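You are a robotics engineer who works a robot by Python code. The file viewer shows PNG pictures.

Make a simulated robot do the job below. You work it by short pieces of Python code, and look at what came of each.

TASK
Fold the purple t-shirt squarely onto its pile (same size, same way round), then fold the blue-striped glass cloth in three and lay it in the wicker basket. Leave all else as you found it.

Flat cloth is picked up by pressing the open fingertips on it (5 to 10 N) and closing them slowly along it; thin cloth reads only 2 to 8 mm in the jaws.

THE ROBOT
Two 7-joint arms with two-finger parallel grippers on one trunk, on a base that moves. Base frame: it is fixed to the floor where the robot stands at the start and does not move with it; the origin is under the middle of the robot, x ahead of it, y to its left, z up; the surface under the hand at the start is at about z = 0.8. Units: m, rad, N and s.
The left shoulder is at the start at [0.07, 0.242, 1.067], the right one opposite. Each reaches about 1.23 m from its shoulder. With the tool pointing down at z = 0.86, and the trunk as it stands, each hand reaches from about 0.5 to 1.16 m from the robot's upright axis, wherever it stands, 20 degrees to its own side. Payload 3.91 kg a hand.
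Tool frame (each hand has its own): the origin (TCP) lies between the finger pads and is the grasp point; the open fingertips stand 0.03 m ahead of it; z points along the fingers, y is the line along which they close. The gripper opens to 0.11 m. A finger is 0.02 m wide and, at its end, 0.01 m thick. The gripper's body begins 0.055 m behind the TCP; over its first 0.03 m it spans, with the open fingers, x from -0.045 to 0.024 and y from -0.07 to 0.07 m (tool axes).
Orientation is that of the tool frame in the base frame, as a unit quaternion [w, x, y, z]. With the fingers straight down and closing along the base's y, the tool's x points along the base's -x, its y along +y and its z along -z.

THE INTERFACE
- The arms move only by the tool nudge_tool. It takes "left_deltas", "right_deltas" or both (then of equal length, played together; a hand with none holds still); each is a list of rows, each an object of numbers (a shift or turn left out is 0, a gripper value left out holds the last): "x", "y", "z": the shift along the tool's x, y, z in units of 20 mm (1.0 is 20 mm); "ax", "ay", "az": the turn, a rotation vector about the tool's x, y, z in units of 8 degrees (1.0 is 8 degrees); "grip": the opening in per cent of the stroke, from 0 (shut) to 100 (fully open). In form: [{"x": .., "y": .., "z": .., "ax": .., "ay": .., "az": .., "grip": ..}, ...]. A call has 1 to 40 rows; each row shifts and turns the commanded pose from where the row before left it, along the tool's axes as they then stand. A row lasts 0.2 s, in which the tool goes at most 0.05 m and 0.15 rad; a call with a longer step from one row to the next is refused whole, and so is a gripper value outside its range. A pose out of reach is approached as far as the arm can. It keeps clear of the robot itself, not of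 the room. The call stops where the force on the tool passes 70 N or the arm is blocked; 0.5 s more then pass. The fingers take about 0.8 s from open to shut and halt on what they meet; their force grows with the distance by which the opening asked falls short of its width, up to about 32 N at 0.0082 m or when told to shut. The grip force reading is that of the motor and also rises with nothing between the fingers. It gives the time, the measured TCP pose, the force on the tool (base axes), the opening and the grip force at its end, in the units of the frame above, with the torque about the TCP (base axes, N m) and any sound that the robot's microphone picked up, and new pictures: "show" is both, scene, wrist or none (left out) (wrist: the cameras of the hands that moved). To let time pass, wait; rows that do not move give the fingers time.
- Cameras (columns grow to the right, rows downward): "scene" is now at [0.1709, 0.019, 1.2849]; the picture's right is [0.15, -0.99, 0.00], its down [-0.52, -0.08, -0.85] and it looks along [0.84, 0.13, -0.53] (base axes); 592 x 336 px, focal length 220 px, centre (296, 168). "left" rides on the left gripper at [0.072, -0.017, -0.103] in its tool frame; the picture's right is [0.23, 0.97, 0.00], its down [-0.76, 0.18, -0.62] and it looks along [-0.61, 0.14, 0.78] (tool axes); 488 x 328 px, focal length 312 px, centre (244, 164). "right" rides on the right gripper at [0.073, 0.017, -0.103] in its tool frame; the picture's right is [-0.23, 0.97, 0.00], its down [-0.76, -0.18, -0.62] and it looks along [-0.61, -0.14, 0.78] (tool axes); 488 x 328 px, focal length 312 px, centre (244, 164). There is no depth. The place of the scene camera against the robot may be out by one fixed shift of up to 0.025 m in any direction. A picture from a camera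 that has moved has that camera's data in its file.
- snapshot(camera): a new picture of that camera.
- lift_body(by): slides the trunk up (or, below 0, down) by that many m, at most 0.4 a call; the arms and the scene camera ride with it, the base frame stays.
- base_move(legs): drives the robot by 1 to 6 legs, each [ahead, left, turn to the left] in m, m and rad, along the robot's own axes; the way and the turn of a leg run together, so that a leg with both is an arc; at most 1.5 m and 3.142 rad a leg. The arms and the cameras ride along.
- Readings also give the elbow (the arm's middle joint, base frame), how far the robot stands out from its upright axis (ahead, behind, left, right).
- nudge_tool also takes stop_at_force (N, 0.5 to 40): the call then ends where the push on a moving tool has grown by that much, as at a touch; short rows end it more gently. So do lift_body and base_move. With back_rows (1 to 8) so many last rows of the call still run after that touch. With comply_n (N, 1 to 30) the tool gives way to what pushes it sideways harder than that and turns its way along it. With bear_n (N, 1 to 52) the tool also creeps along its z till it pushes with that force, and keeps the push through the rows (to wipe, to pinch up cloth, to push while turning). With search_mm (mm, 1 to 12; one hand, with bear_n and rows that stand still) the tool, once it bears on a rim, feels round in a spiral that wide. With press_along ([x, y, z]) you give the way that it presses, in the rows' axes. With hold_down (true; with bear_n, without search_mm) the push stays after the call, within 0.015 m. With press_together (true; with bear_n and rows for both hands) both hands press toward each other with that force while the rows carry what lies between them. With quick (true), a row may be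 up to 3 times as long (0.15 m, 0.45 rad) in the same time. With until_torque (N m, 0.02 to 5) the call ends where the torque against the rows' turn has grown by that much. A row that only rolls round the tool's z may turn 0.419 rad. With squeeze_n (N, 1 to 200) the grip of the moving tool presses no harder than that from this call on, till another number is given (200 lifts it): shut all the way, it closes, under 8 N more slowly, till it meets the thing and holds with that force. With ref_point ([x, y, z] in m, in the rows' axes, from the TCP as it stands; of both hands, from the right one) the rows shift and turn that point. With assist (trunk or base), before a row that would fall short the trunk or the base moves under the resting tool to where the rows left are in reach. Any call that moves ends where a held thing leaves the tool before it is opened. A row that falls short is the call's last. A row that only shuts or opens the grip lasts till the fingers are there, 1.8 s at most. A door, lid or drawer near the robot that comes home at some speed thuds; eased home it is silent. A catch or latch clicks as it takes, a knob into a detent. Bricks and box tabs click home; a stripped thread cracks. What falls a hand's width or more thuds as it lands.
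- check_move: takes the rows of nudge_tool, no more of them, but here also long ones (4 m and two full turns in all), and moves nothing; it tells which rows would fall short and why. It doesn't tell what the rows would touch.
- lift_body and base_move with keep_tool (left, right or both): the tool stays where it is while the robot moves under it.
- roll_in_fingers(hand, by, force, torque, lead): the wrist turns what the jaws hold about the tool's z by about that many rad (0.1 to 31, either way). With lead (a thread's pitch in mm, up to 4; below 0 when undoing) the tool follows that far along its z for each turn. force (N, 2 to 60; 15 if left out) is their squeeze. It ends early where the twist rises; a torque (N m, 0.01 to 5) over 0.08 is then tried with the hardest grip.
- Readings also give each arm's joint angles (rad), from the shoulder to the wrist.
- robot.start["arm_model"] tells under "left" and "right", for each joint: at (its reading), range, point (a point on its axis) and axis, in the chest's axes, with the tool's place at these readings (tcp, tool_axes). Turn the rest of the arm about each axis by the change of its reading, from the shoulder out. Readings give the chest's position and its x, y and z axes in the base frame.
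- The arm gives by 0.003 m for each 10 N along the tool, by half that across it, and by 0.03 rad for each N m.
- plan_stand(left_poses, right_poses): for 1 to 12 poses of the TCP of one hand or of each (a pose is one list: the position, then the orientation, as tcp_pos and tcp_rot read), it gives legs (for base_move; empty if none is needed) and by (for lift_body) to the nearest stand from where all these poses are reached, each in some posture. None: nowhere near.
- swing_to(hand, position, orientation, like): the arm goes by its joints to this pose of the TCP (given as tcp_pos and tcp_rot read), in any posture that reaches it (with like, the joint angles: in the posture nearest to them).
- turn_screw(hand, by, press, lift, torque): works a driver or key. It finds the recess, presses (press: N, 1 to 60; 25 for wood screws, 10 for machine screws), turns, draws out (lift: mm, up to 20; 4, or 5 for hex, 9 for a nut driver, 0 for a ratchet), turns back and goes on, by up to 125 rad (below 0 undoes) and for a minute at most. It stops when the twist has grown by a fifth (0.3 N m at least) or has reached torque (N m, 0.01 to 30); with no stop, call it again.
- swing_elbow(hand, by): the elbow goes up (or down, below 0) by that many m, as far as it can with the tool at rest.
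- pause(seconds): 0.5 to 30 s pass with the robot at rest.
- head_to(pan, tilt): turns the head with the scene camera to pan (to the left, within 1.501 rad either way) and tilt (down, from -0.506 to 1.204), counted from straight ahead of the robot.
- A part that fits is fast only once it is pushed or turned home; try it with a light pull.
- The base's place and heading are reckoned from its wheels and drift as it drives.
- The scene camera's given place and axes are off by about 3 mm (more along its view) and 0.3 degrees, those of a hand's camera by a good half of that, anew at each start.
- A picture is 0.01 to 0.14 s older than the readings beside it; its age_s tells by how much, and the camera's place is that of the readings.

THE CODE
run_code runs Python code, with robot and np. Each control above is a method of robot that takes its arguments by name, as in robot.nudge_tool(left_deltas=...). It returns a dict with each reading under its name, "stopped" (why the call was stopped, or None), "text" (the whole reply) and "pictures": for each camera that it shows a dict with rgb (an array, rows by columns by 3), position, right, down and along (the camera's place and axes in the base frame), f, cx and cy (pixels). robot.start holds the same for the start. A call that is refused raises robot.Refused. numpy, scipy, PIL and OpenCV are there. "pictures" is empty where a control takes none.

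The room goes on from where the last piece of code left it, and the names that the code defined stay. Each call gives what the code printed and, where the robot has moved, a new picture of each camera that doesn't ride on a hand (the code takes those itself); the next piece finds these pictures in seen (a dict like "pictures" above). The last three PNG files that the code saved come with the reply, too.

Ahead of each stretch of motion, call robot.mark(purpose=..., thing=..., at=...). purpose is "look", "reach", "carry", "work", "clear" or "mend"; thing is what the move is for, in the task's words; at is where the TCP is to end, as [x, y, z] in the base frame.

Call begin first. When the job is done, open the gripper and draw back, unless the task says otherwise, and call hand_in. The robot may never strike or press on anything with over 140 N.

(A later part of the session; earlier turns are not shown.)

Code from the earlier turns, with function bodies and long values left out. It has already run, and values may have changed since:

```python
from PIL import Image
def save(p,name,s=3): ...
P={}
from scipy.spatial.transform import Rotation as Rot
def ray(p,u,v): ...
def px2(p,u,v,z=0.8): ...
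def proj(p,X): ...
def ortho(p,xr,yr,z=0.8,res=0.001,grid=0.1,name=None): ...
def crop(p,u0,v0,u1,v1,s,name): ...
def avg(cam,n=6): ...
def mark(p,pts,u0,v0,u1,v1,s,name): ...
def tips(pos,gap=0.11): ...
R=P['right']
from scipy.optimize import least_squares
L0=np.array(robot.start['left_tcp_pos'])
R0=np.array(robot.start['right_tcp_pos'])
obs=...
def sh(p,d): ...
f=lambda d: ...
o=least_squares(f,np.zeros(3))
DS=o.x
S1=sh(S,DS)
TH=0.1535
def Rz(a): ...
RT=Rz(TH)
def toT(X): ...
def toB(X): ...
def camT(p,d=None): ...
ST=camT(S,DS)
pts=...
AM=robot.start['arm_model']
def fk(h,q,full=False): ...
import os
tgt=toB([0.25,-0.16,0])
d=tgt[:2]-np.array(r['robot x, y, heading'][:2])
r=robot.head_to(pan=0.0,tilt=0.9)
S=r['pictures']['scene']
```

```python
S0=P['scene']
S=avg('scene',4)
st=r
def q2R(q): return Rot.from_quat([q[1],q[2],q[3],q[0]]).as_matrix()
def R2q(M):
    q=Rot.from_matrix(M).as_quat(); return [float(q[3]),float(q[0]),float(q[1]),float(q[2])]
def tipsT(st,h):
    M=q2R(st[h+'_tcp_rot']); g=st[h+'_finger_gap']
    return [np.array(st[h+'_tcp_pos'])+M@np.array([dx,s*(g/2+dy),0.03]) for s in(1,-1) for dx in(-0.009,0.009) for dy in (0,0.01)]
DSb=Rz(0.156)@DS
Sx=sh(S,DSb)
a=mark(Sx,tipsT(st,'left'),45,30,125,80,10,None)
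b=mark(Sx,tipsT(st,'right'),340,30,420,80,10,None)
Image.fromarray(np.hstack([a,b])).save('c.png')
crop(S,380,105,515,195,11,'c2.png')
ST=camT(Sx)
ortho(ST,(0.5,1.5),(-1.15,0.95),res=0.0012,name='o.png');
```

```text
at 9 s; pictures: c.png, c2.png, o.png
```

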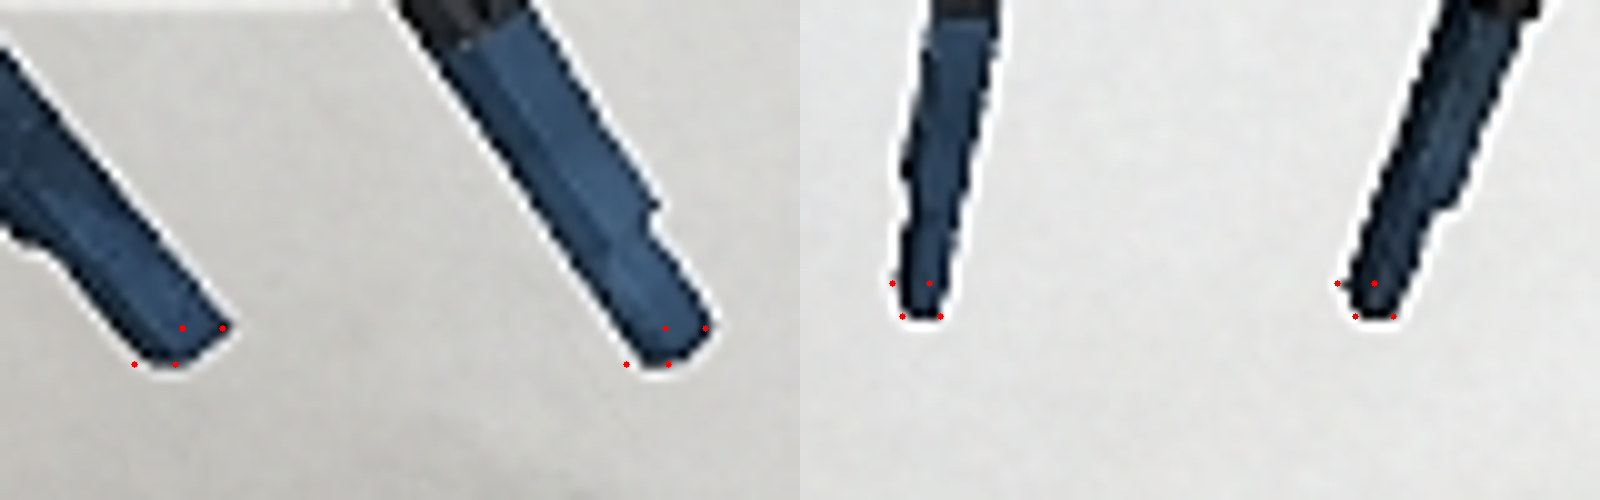

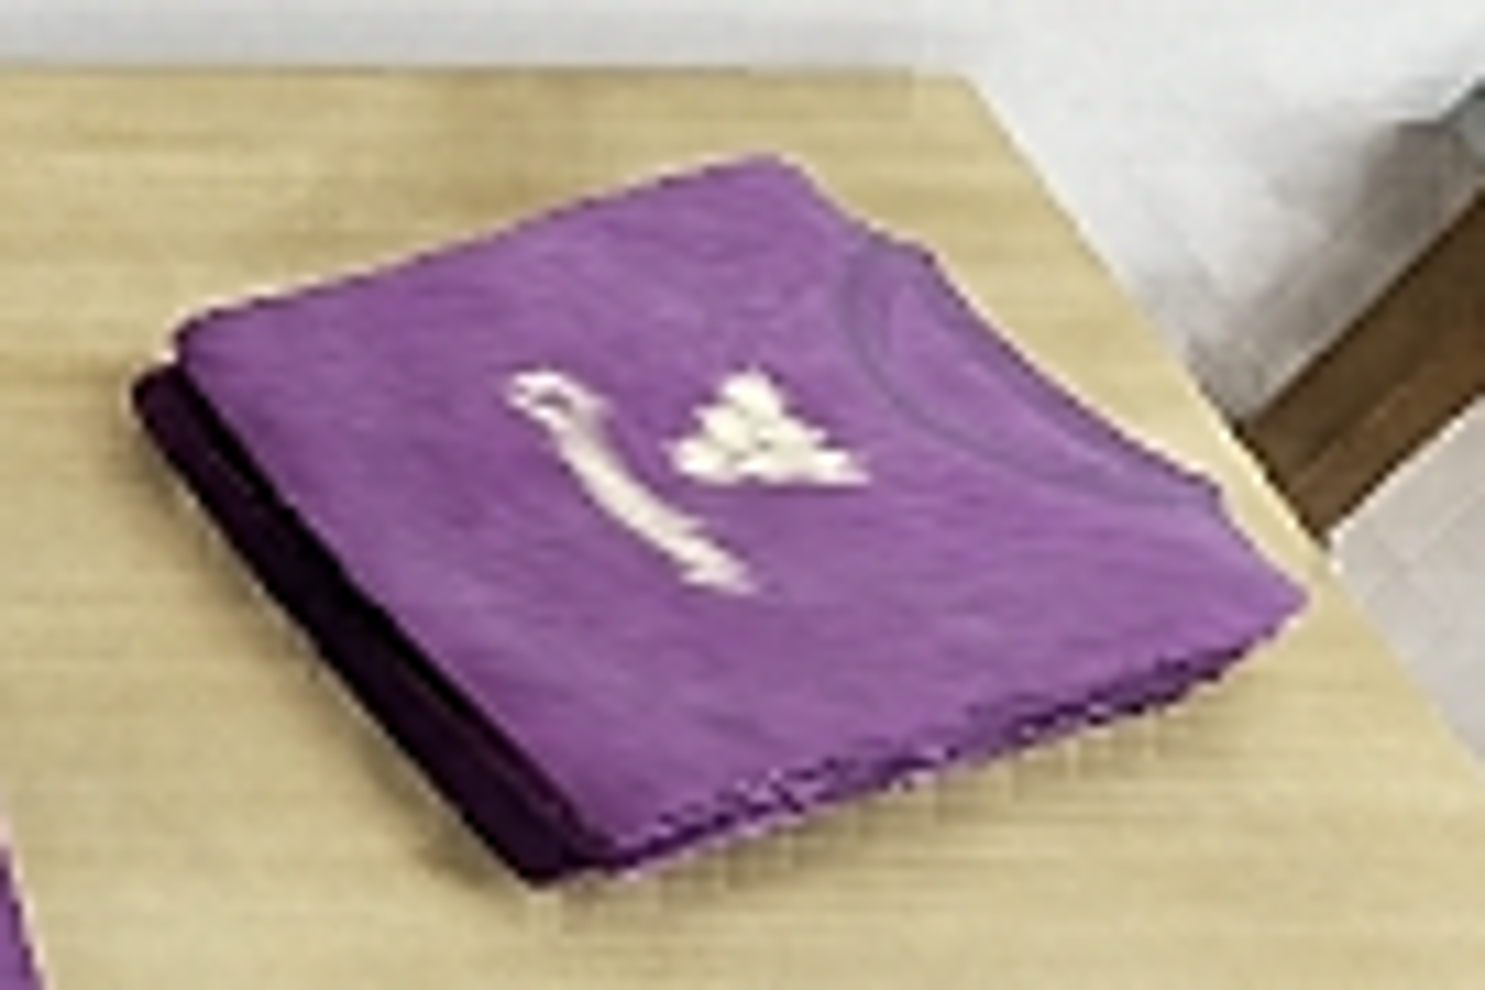

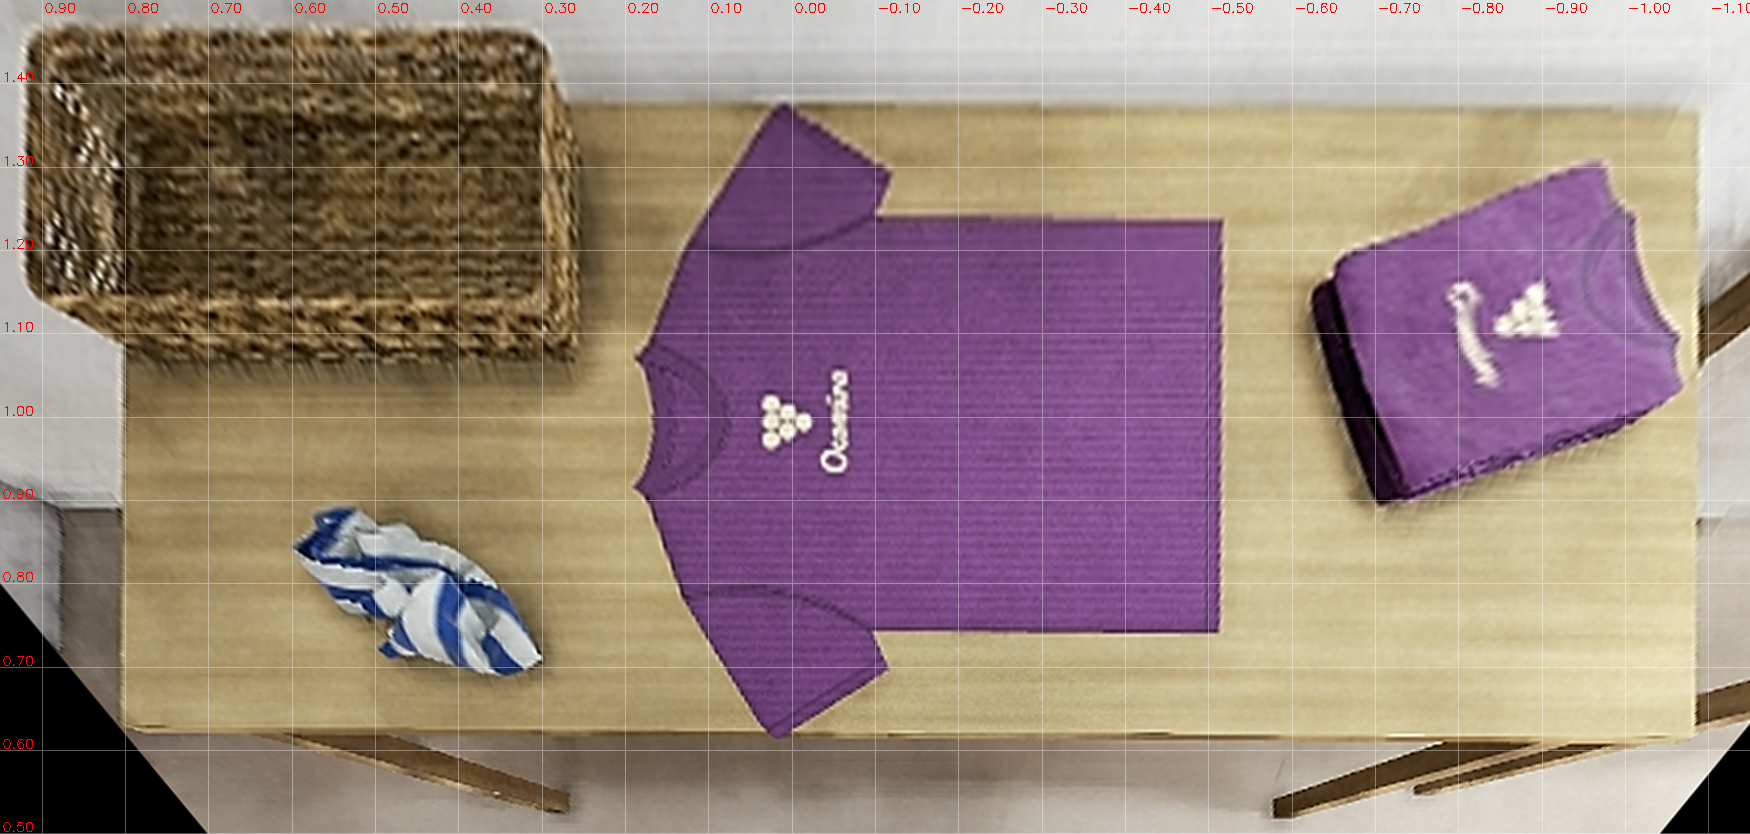

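```python
ST0=camT(S0,DS)
def tri(*a):
    A=np.zeros((3,3));b=np.zeros(3);rs=[]
    for p,u,v in a:
        o,d=ray(p,u,v); d=d/np.linalg.norm(d); M=np.eye(3)-np.outer(d,d); A+=M;b+=M@o; rs.append((M,o))
    X=np.linalg.solve(A,b); return X.round(3),round(max(np.linalg.norm(M@(X-o)) for M,o in rs),4)
A=lambda u,v:(ST0,400+u/9,110+v/9)
B=lambda u,v:(ST,380+u/11,105+v/11)
print('near collar corner',tri(A(1170,365),B(1312,598)))
print('far collar corner',tri(A(612,160),B(775,155)))
print('logo corner',tri(A(775,302),B(870,480)))
print('text end',tri(A(715,357),B(757,588)))
print('text O',tri(A(490,266),B(530,385)))
print('near fold top',tri(A(700,487),B(605,850)))
print('near fold bot',tri(A(640,570),B(535,888)))
print('far fold bot',tri(A(168,308),B(130,395)))
for z in(0.83,0.84,0.85):
    c=[px2(*B(u,v),z).round(3) for u,v in[(600,855),(1312,598),(785,152),(170,335),(1218,488),(930,250)]]
    print(z,c,[round(np.linalg.norm(c[i]-c[(i+1)%4]),3) for i in range(4)])
ortho(ST,(0.8,1.35),(-1.1,-0.55),z=0.84,res=0.0005,grid=0.05,name='o.png');
print('basket', tri((ST0,743/3,348/3),(ST,640/3,302/3)), tri((ST0,342/3,408/3),(ST,207/3,415/3)))
```

```text
near collar corner (array([ 0.989, -1.003,  0.855]), np.float64(0.0009))
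far collar corner (array([ 1.237, -0.906,  0.858]), np.float64(0.0013))
logo corner (array([ 1.043, -0.857,  0.861]), np.float64(0.0024))
text end (array([ 0.992, -0.794,  0.857]), np.float64(0.0028))
text O (array([ 1.099, -0.752,  0.855]), np.float64(0.0004))
near fold top (array([ 0.869, -0.693,  0.86 ]), np.float64(0.0018))
near fold bot (array([ 0.888, -0.702,  0.807]), np.float64(0.0026))
far fold bot (array([ 1.132, -0.614,  0.815]), np.float64(0.0004))
0.83 [array([ 0.888, -0.712,  0.83 ]), array([ 1.009, -1.033,  0.83 ]), array([ 1.273, -0.943,  0.83 ]), array([ 1.153, -0.631,  0.83 ]), array([ 1.067, -1.028,  0.83 ]), array([ 1.207, -0.978,  0.83 ])] [np.float64(0.343), np.float64(0.279), np.float64(0.334), np.float64(0.277)]
0.84 [array([ 0.881, -0.704,  0.84 ]), array([ 1.001, -1.021,  0.84 ]), array([ 1.261, -0.932,  0.84 ]), array([ 1.142, -0.625,  0.84 ]), array([ 1.057, -1.016,  0.84 ]), array([ 1.196, -0.967,  0.84 ])] [np.float64(0.339), np.float64(0.275), np.float64(0.329), np.float64(0.273)]
0.85 [array([ 0.875, -0.697,  0.85 ]), array([ 0.992, -1.009,  0.85 ]), array([ 1.248, -0.922,  0.85 ]), array([ 1.132, -0.619,  0.85 ]), array([ 1.048, -1.004,  0.85 ]), array([ 1.185, -0.956,  0.85 ])] [np.float64(0.333), np.float64(0.27), np.float64(0.324), np.float64(0.269)]
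basket (array([1.339, 0.245, 0.885]), np.float64(0.0015)) (array([1.071, 0.791, 0.885]), np.float64(0.0006))
at 9 s; pictures: o.png
```

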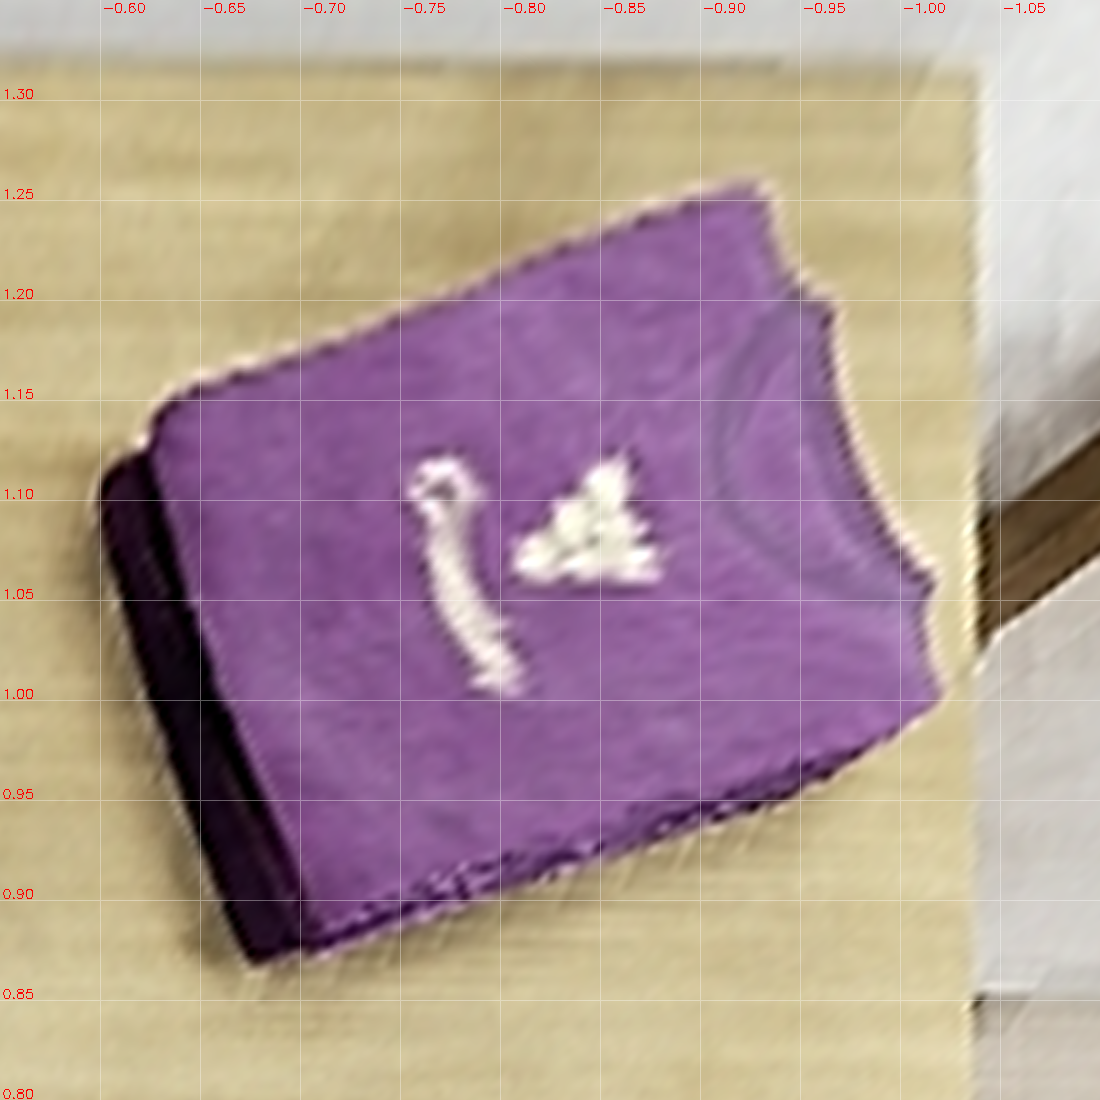

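```python
from scipy.spatial.transform import Slerp
from scipy.interpolate import PchipInterpolator, CubicSpline
R0m=np.diag([-1.,1,-1])
def ori(yaw=0,tilt=(0,0,0)):
    "yaw deg about z, then tilt = rotvec in degrees (table axes)"
    return Rot.from_rotvec(np.radians(tilt)).as_matrix()@Rz(np.radians(yaw))@R0m
ST_={'r':st}
def upd(r):
    if 'left_tcp_pos' in r: ST_['r']=r
    return r
def pose(h):
    r=ST_['r']; return toT(r[h+'_tcp_pos']), RT.T@q2R(r[h+'_tcp_rot'])
def tip(h):
    p,M=pose(h); return p+M[:,2]*0.03
def grip(h): return ST_['r'][h+'_finger_gap']/0.11*100
def rep(r=None):
    r=r or ST_['r']
    print('t',r['time'],'stopped:',r['stopped'])
    for h in('left','right'):
        p,M=pose(h)
        print(' ',h,'tip',tip(h).round(4),'z',M[:,2].round(2),'y',M[:,1].round(2),'F',toT(r[h+'_ft_force']).round(1),'gap',r[h+'_finger_gap'],r[h+'_finger_force'],'q',np.round(r[h+'_joint angles'],2),'elb',toT(r[h+'_elbow']).round(2))
    for l in r['text'].split('\n'):
        if not l.startswith(('time','left_','right_','trunk tr','robot x','stands','chest','head pan')): print('  >',l)
def torows(h,traj,start=None):
    "traj: list of (tip position, R, grip or None)"
    p,M=start or pose(h); rows=[]
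    for tp,Mn,g in traj:
        pn=np.asarray(tp)-Mn[:,2]*0.03
        d=M.T@(pn-p)/0.02; a=Rot.from_matrix(M.T@Mn).as_rotvec()/np.radians(8)
        row=dict(zip(['x','y','z','ax','ay','az'],[round(float(x),5) for x in [*d,*a]]))
        if g is not None: row['grip']=round(float(np.clip(g,0,100)),2)
        rows.append(row); p,M=pn,Mn
    return rows
def dense(h,way,start=None):
    "way: list of (tip,R,grip); returns function of s in [0,len(way)]"
    p0,M0=(tip(h),pose(h)[1]) if start is None else start
    Pp=np.array([p0]+[w[0] for w in way],float); Ms=[M0]
    for w in way: Ms.append(Ms[-1] if w[1] is None else w[1])
    gs=[w[2] if len(w)>2 else None for w in way]
    return Pp,Ms,gs
def plan(ways,v=0.04,w=0.12,n=None,ramp=2.5):
    "ways: {hand:[(tip,R,grip),...]} with equal counts; smooth through the waypoints"
    D={h:dense(h,wy) for h,wy in ways.items()}
    K=len(next(iter(ways.values())))
    seg=np.zeros(K)
    for h,(Pp,Ms,gs) in D.items():
        for i in range(K):
            seg[i]=max(seg[i],np.linalg.norm(Pp[i+1]-Pp[i])/v,Rot.from_matrix(Ms[i].T@Ms[i+1]).magnitude()/w,0.3)
    s=np.r_[0,np.cumsum(seg)]
    N=n or int(np.ceil(s[-1]+ramp))
    while True:
        t=np.arange(N)+0.5; sp=np.minimum(1,np.minimum(t,N-t)/max(ramp,0.5)); ss=np.cumsum(sp)/sp.sum()*s[-1]; ss=np.minimum(ss,s[-1])
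        out={}
        for h,(Pp,Ms,gs) in D.items():
            pp=PchipInterpolator(s,Pp)(ss); mm=Slerp(s,Rot.from_matrix(Ms))(ss).as_matrix()
            if any(g is not None for g in gs):
                G=[GR[h]]
                for g in gs: G.append(G[-1] if g is None else g)
                gg=np.interp(ss,s,G)
            else: gg=[None]*N
            out[h]=list(zip(pp,mm,gg))
        ok=all(np.linalg.norm([r['x'],r['y'],r['z']])<2.47 and np.linalg.norm([r['ax'],r['ay'],r['az']])<1.06 for h in out for r in torows(h,out[h]))
        if ok: return out
        N+=1
GR={'left':100.,'right':100.}
def chk(tr):
    return robot.check_move(**{h+'_deltas':torows(h,t) for h,t in tr.items()})['text']
def run(tr,**kw):
    rows={h+'_deltas':torows(h,t) for h,t in tr.items()}
    r=upd(robot.nudge_tool(**rows,**kw))
    for h,t in tr.items():
        for x in t:
            if x[2] is not None: GR[h]=float(x[2])
    rep(r); return r
def mk(purpose,thing,tp):
    robot.mark(purpose=purpose,thing=thing,at=[round(float(x),3) for x in toB(np.array(tp)+[0,0,0.03])])
def cam(c):
    p=robot.snapshot(camera=c)['pictures'][c]
    return camT(p,Rz(ST_['r']['robot x, y, heading'][2])@DS if c=='scene' else None)
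ST=cam('scene')
for k,(u,v) in {'far hem':(1098,385),'near hem':(1171,662),'far pit':(848,381),'near pit':(829,659),'far neck':(652,456),'near neck':(625,542)}.items(): print(k,px2(ST,u/3,v/3,0.803).round(3))
gl=np.array([1.123,0.135,0.815]); gr=np.array([1.119,-0.493,0.815])
tr=plan({'left':[(gl+[-0.01,0.01,0.08],ori(-90),45),(gl,ori(-90),45)],'right':[(gr+[-0.01,0,0.08],ori(90),45),(gr,ori(90),45)]},v=0.045,w=0.14)
print(len(tr['left']),chk(tr))
```

```text
far hem [ 1.231 -0.516  0.803]
near hem [ 0.741 -0.51   0.803]
far pit [ 1.239 -0.102  0.803]
near pit [ 0.743 -0.099  0.803]
far neck [1.07  0.187 0.803]
near neck [0.913 0.189 0.803]
16 every row is in reach
at 9 s; pictures: scene
```

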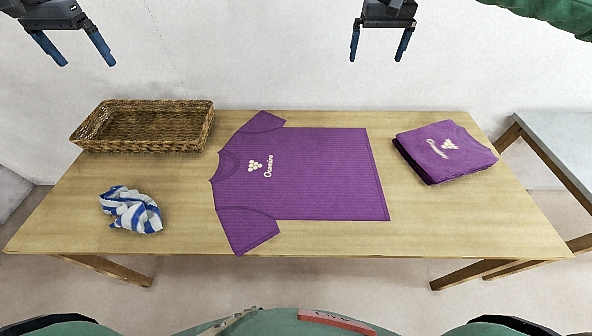

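```python
gl=np.array([1.122,0.135,0.818]); gr=np.array([1.116,-0.493,0.818])
tr=plan({'left':[(gl+[-0.01,0.005,0.08],ori(-90),45),(gl,ori(-90),45)],'right':[(gr+[-0.01,0,0.08],ori(90),45),(gr,ori(90),45)]},v=0.045,w=0.14)
mk('reach','purple t-shirt',gl)
r=run(tr)
def wr(name='w.png',s=1.6):
    ps=[cam('left'),cam('right')]
    im=np.hstack([p['rgb'] for p in ps]); Image.fromarray(im).resize((int(im.shape[1]*s),int(im.shape[0]*s)),Image.LANCZOS).save(name); return ps
WL,WR=wr()
ST=cam('scene'); save(ST,'scene.png',3)
```

```text
t 13.3 stopped: None
  left tip [1.1215 0.1345 0.82  ] z [ 0.  0. -1.] y [ 1. -0.  0.] F [-0.2  0.   0.1] gap 0.049 0.1 q [ 1.35  0.7  -1.85  1.38  1.46 -1.12 -0.84] elb [0.75 0.4  1.27]
  right tip [ 1.1151 -0.4942  0.8196] z [ 0. -0. -1.] y [-1.  0. -0.] F [-0.  -0.1  0. ] gap 0.049 0.1 q [ 1.24  0.77 -1.66  1.39  1.37 -1.21 -0.9 ] elb [ 0.72 -0.75  1.23]
  > left joints allow a turn about the tool's z of: [2.094, -3.84]
  > right joints allow a turn about the tool's z of: [4.014, -2.094]
at 13 s; pictures: scene, w.png, scene.png
```

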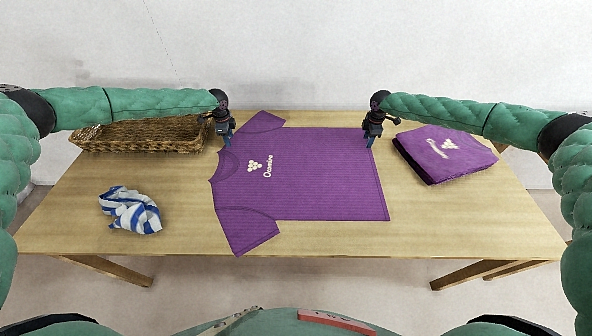

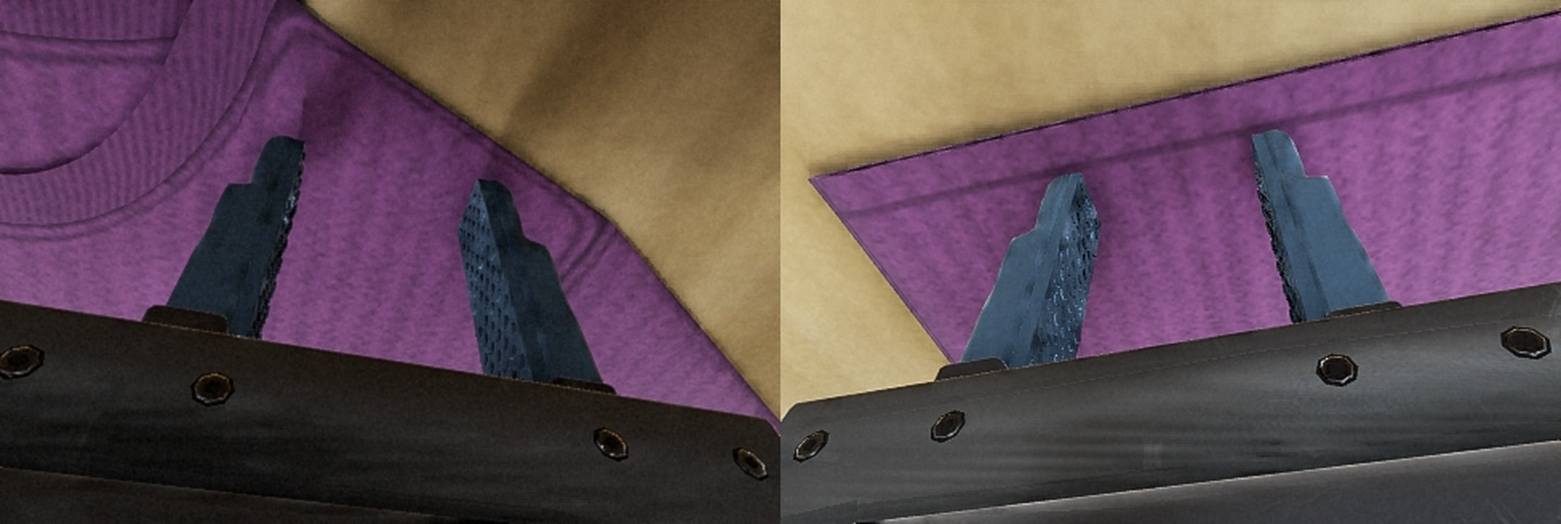

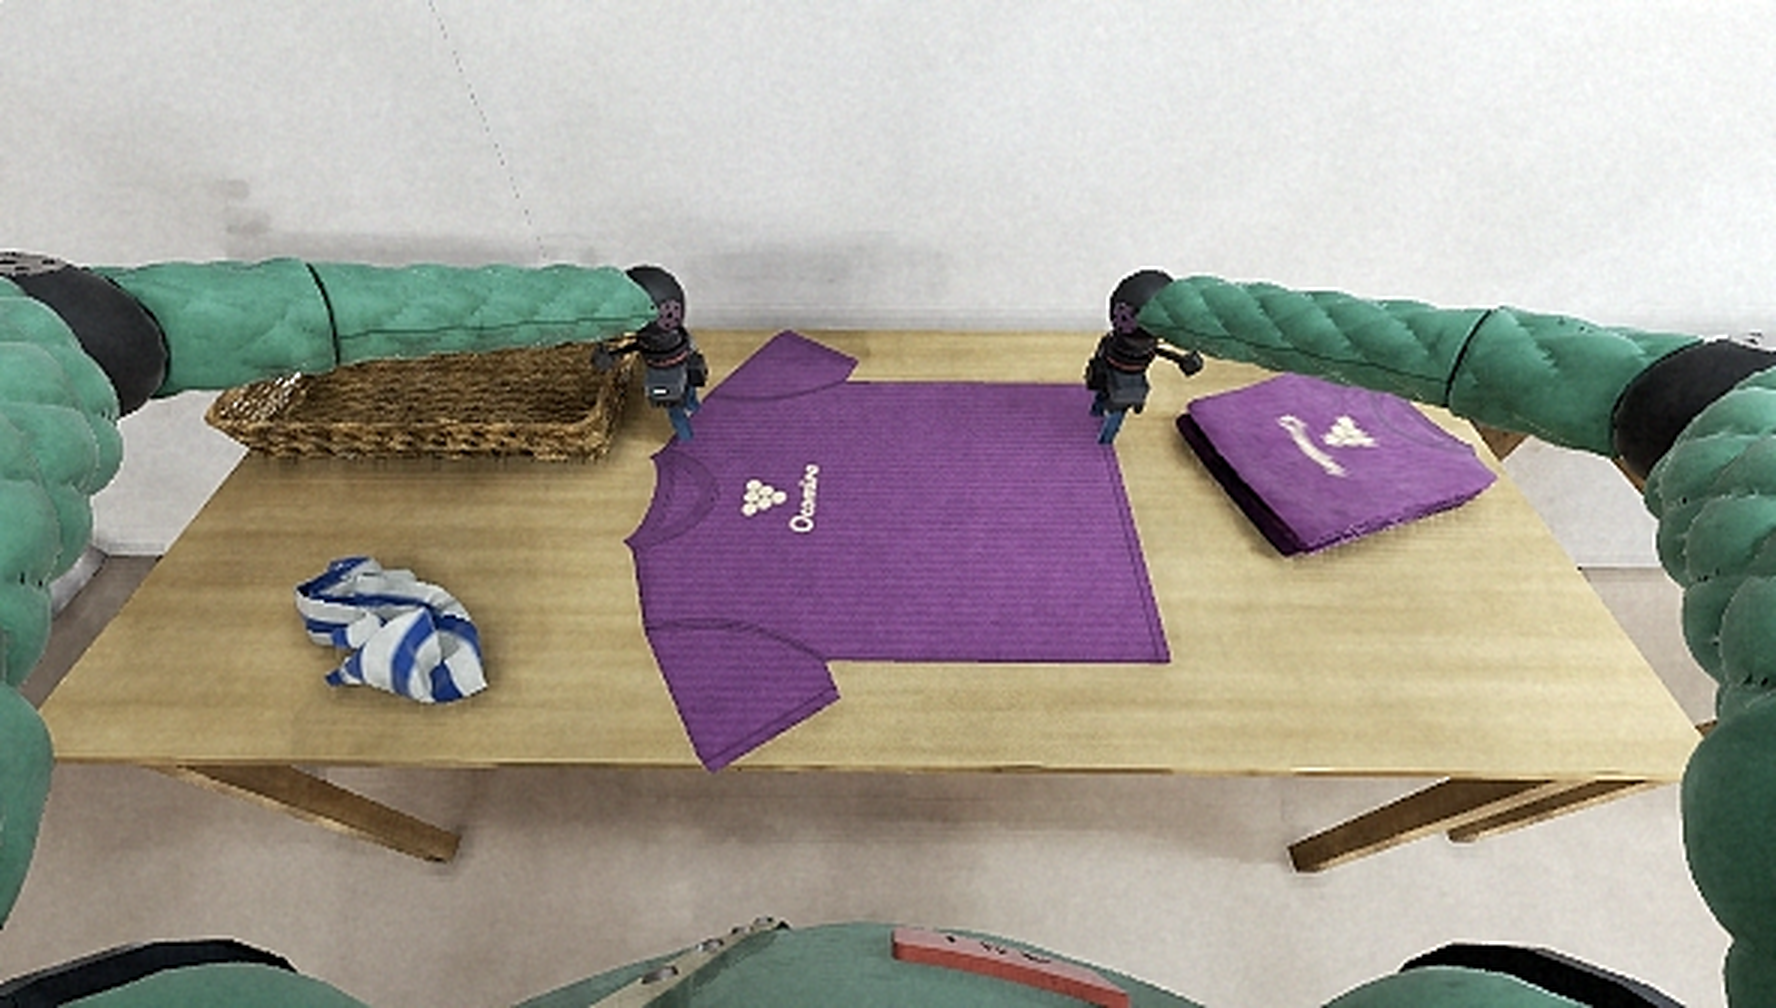

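```python
for z in (0.803,0.807):
    print('hem corner',px2(WR,808/1.6-488,178/1.6,z).round(4),'hem far pt',px2(WR,1555/1.6-488,12/1.6,z).round(4))
    print('shoulder',px2(WL,612/1.6,218/1.6,z).round(4),'edge',px2(WL,305/1.6,3/1.6,z).round(4))
a=ortho(WL,(1.02,1.26),(0.06,0.22),z=0.805,res=0.0004,grid=0.02)
b=ortho(WR,(1.02,1.26),(-0.58,-0.42),z=0.805,res=0.0004,grid=0.02)
Image.fromarray(np.hstack([a,b[:,:400]])).save('o.png')
```

```text
hem corner [ 1.2373 -0.5142  0.803 ] hem far pt [ 1.0028 -0.5128  0.803 ]
shoulder [1.2053 0.1286 0.803 ] edge [1.0889 0.1731 0.803 ]
hem corner [ 1.2336 -0.5156  0.807 ] hem far pt [ 1.0053 -0.5143  0.807 ]
shoulder [1.2026 0.1306 0.807 ] edge [1.0893 0.1739 0.807 ]
at 13 s; pictures: o.png
```

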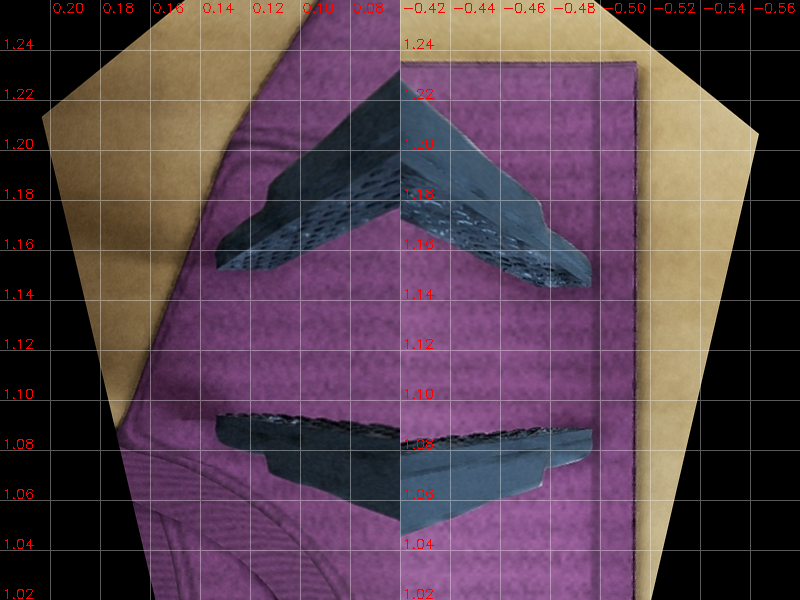

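```python
mk('reach','purple t-shirt',[1.122,0.135,0.802])
rows=[{'z':0.25},{'z':0.2}]+[{}]*5
r=upd(robot.nudge_tool(left_deltas=rows,right_deltas=rows,bear_n=7)); rep()
```

```text
t 14.8 stopped: None
  left tip [1.1219 0.134  0.8021] z [ 0.  0. -1.] y [ 1. -0.  0.] F [-1.3  1.5  8. ] gap 0.049 0.8 q [ 1.33  0.69 -1.84  1.35  1.46 -1.11 -0.86] elb [0.75 0.4  1.25]
  right tip [ 1.1156 -0.494   0.8024] z [ 0. -0. -1.] y [-1.  0. -0.] F [-1.   0.6  8. ] gap 0.049 0.0 q [ 1.21  0.76 -1.66  1.36  1.37 -1.19 -0.91] elb [ 0.72 -0.75  1.22]
  > left joints allow a turn about the tool's z of: [2.094, -3.84]
  > right joints allow a turn about the tool's z of: [4.014, -2.094]
at 15 s; pictures: scene
```

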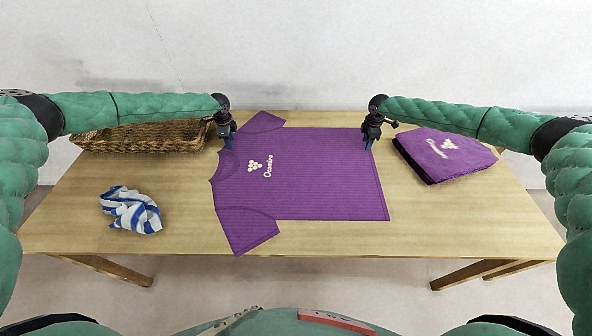

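```python
def closerows(g0,n=7,tail=2): return [{'grip':round(float(g),1)} for g in np.linspace(g0,0,n+1)[1:]]+[{'grip':0}]*tail
rows=closerows(45)
r=upd(robot.nudge_tool(left_deltas=rows,right_deltas=rows,bear_n=7)); GR.update(left=0,right=0); rep()
WL,WR=wr()
```

```text
t 23.5 stopped: None
  left tip [1.1223 0.1338 0.8022] z [-0.  0. -1.] y [ 1. -0. -0.] F [-2.1  0.1  7.2] gap 0.0034 31.7 q [ 1.33  0.69 -1.84  1.35  1.46 -1.12 -0.86] elb [0.75 0.4  1.25]
  right tip [ 1.1158 -0.4945  0.8026] z [-0.  0. -1.] y [-1.  0.  0.] F [-1.1  0.5  5.5] gap 0.0065 3.3 q [ 1.21  0.76 -1.65  1.36  1.37 -1.19 -0.92] elb [ 0.72 -0.75  1.22]
  > left joints allow a turn about the tool's z of: [2.094, -3.84]
  > right joints allow a turn about the tool's z of: [4.014, -2.094]
at 23 s; pictures: scene, w.png
```

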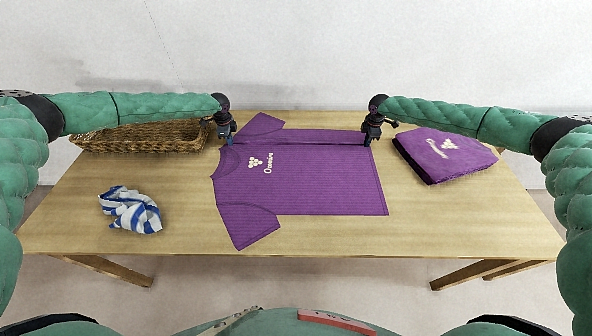

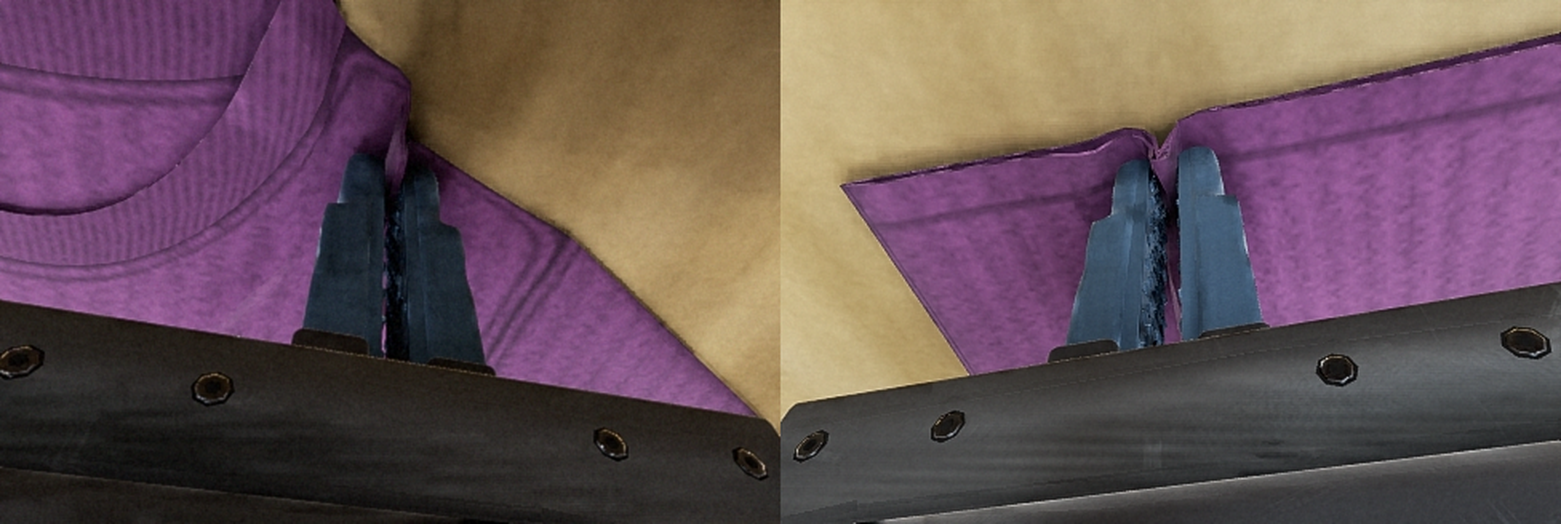

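```python
print(r['text'])
r=upd(robot.pause(seconds=0.5)); rep()
WL,WR=wr()
crop(WR,180,50,300,150,8,'c.png')
```

```text
time: 23.5
left_tcp_pos: [1.0887, 0.3037, 0.8322]
left_tcp_rot: [-0.002, 0.653, 0.758, 0.0]
left_ft_force: [-2.1, -0.2, 7.2]
left_mean force: [-1.13, -0.37, 7.06]
left_torque: [-0.03, 0.04, -0.02]
left_finger_gap: 0.0034
left_finger_force: 31.7
left_joint angles: [1.326, 0.686, -1.84, 1.347, 1.459, -1.117, -0.862]
left_elbow: [0.68, 0.507, 1.252]
right_tcp_pos: [1.1784, -0.3181, 0.8326]
right_tcp_rot: [0.001, 0.759, -0.651, -0.001]
right_ft_force: [-1.2, 0.3, 5.5]
right_mean force: [-1.29, 0.38, 6.88]
right_torque: [0.05, 0.05, -0.01]
right_finger_gap: 0.0065
right_finger_force: 3.3
right_joint angles: [1.211, 0.756, -1.651, 1.36, 1.367, -1.194, -0.915]
right_elbow: [0.823, -0.628, 1.219]
left joints allow a turn about the tool's z of: [2.094, -3.84]
right joints allow a turn about the tool's z of: [4.014, -2.094]
trunk travel left (down, up): [-0.814, 0.126]
robot x, y, heading: [0.2779, -0.1198, 0.156]
stands out: [0.94, 0.27, 0.65, 0.67]
chest position: [0.2892, -0.1183, 1.3681]
chest axes: [[0.988, 0.1544, -0.0095], [-0.1544, 0.988, 0.0002], [0.0094, 0.0013, 1.0]]
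head pan, tilt: [0.002, 0.902]
t 24.0 stopped: None
  left tip [1.1222 0.1338 0.8022] z [-0.  0. -1.] y [ 1. -0. -0.] F [-1.7 -0.3  7.4] gap 0.0034 31.8 q [ 1.33  0.68 -1.84  1.35  1.46 -1.12 -0.86] elb [0.75 0.4  1.25]
  right tip [ 1.1159 -0.4945  0.8026] z [ 0.  0. -1.] y [-1.  0.  0.] F [-1.6  0.4  6.3] gap 0.0065 3.6 q [ 1.21  0.76 -1.65  1.36  1.37 -1.19 -0.92] elb [ 0.72 -0.75  1.22]
at 24 s; pictures: scene, w.png, c.png
```

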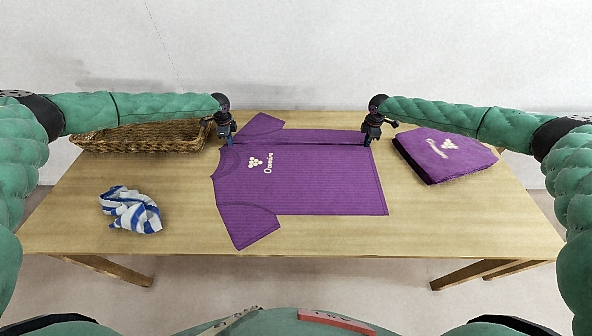

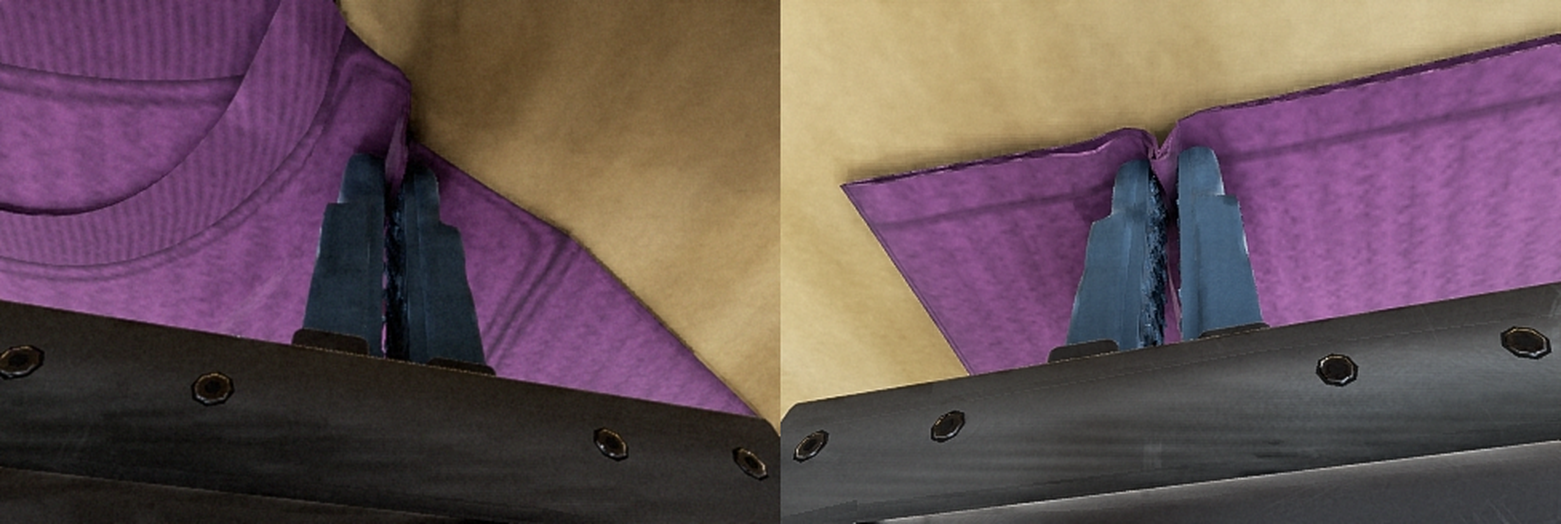

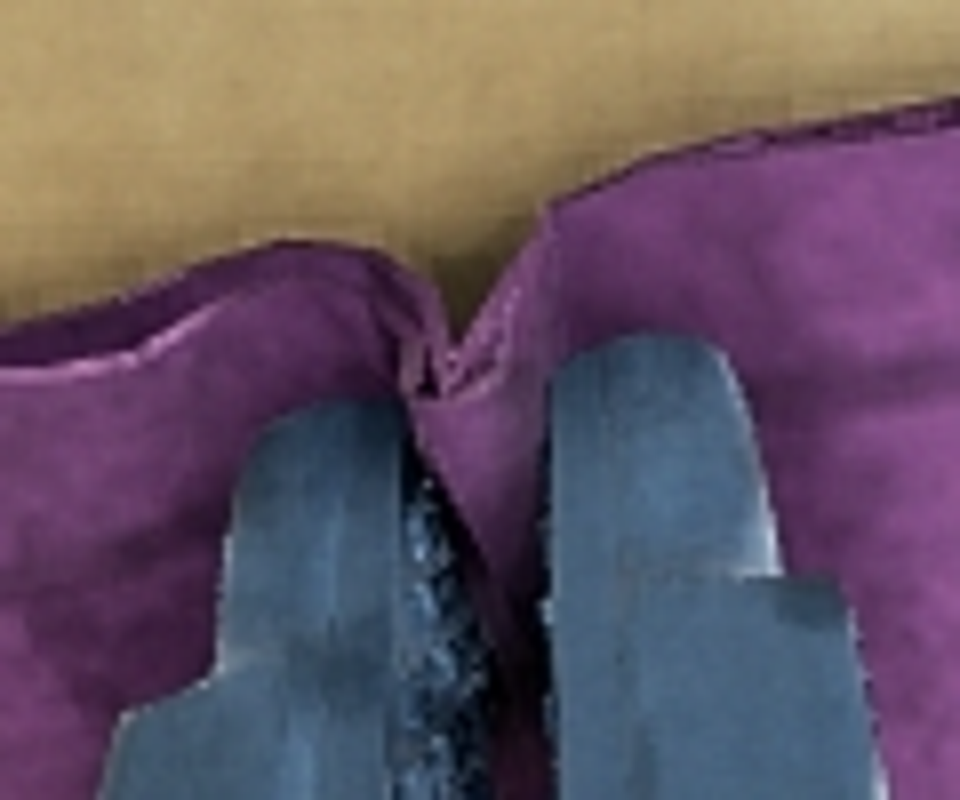

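```python
r=upd(robot.nudge_tool(right_deltas=[{'grip':0}])); rep()
```

```text
t 24.2 stopped: None
  left tip [1.1222 0.1338 0.8022] z [-0.  0. -1.] y [ 1. -0. -0.] F [-1.7  0.1  7.4] gap 0.0034 32.4 q [ 1.33  0.68 -1.84  1.35  1.46 -1.12 -0.86] elb [0.75 0.4  1.25]
  right tip [ 1.1159 -0.4945  0.8026] z [ 0.  0. -1.] y [-1.  0.  0.] F [-1.4  0.3  6.3] gap 0.0065 3.6 q [ 1.21  0.76 -1.65  1.36  1.37 -1.19 -0.92] elb [ 0.72 -0.75  1.22]
  > right joints allow a turn about the tool's z of: [4.014, -2.094]
at 24 s; pictures: scene
```

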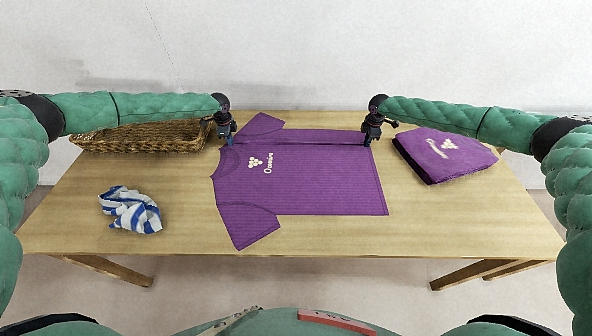

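```python
mk('mend','purple t-shirt',tip('right'))
r=upd(robot.nudge_tool(right_deltas=[{'grip':11},{'grip':0}])); rep()
WL,WR=wr()
```

```text
t 30.4 stopped: None
  left tip [1.1222 0.1337 0.8022] z [-0.  0. -1.] y [ 1. -0. -0.] F [-1.8 -0.   7.7] gap 0.0034 31.4 q [ 1.33  0.69 -1.84  1.35  1.46 -1.12 -0.86] elb [0.75 0.4  1.25]
  right tip [ 1.1157 -0.4947  0.8031] z [-0.01  0.   -1.  ] y [-1.    0.    0.01] F [0.2 1.  1.7] gap 0.0049 9.6 q [ 1.21  0.76 -1.65  1.36  1.37 -1.2  -0.92] elb [ 0.72 -0.75  1.22]
  > right joints allow a turn about the tool's z of: [4.014, -2.094]
at 30 s; pictures: scene, w.png
```

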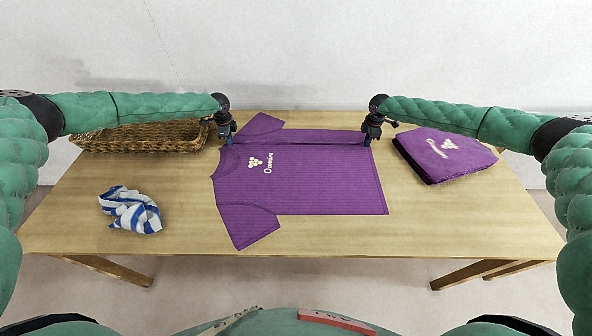

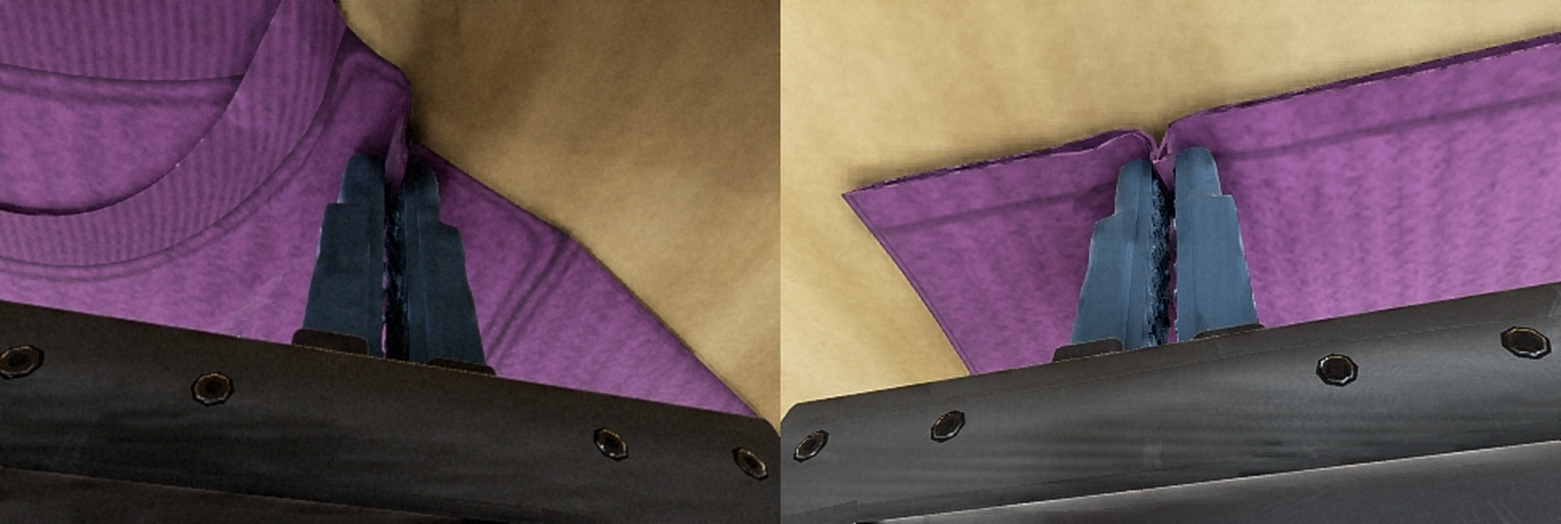

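```python
def two(pathuz,vl,vr,dul=0,dur=0):
    return {'left':[([u+dul,vl,z],ori(-90,(0,-t,0)),None) for u,z,t in pathuz],'right':[([u+dur,vr,z],ori(90,(0,-t,0)),None) for u,z,t in pathuz]}
tr=plan(two([(1.119,0.87,0),(1.15,1.1,10),(1.23,1.325,25)],0.137,-0.498,0.003,-0.003),v=0.032,ramp=4)
print(len(tr['left']),chk(tr))
mk('work','purple t-shirt',[1.233,0.137,1.325])
r=run(tr)
WL,WR=wr(); ST=cam('scene'); save(ST,'scene.png',3)
```

```text
21 every row is in reach
t 35.7 stopped: None
  left tip [1.23   0.1388 1.3226] z [ 0.43 -0.   -0.9 ] y [0.9  0.   0.43] F [-0.2 -1.3 -0.8] gap 0.0034 31.9 q [ 1.82  0.78 -1.64  1.5   1.44 -1.35 -0.84] elb [0.72 0.44 1.47]
  right tip [ 1.2224 -0.4962  1.3217] z [ 0.43 -0.   -0.9 ] y [-0.9  -0.   -0.43] F [-0.2  1.1 -1. ] gap 0.0046 9.0 q [ 1.69  0.83 -1.45  1.51  1.35 -1.44 -0.89] elb [ 0.71 -0.78  1.42]
  > left joints allow a turn about the tool's z of: [2.094, -3.84]
  > right joints allow a turn about the tool's z of: [4.014, -2.094]
at 36 s; pictures: scene, w.png, scene.png
```

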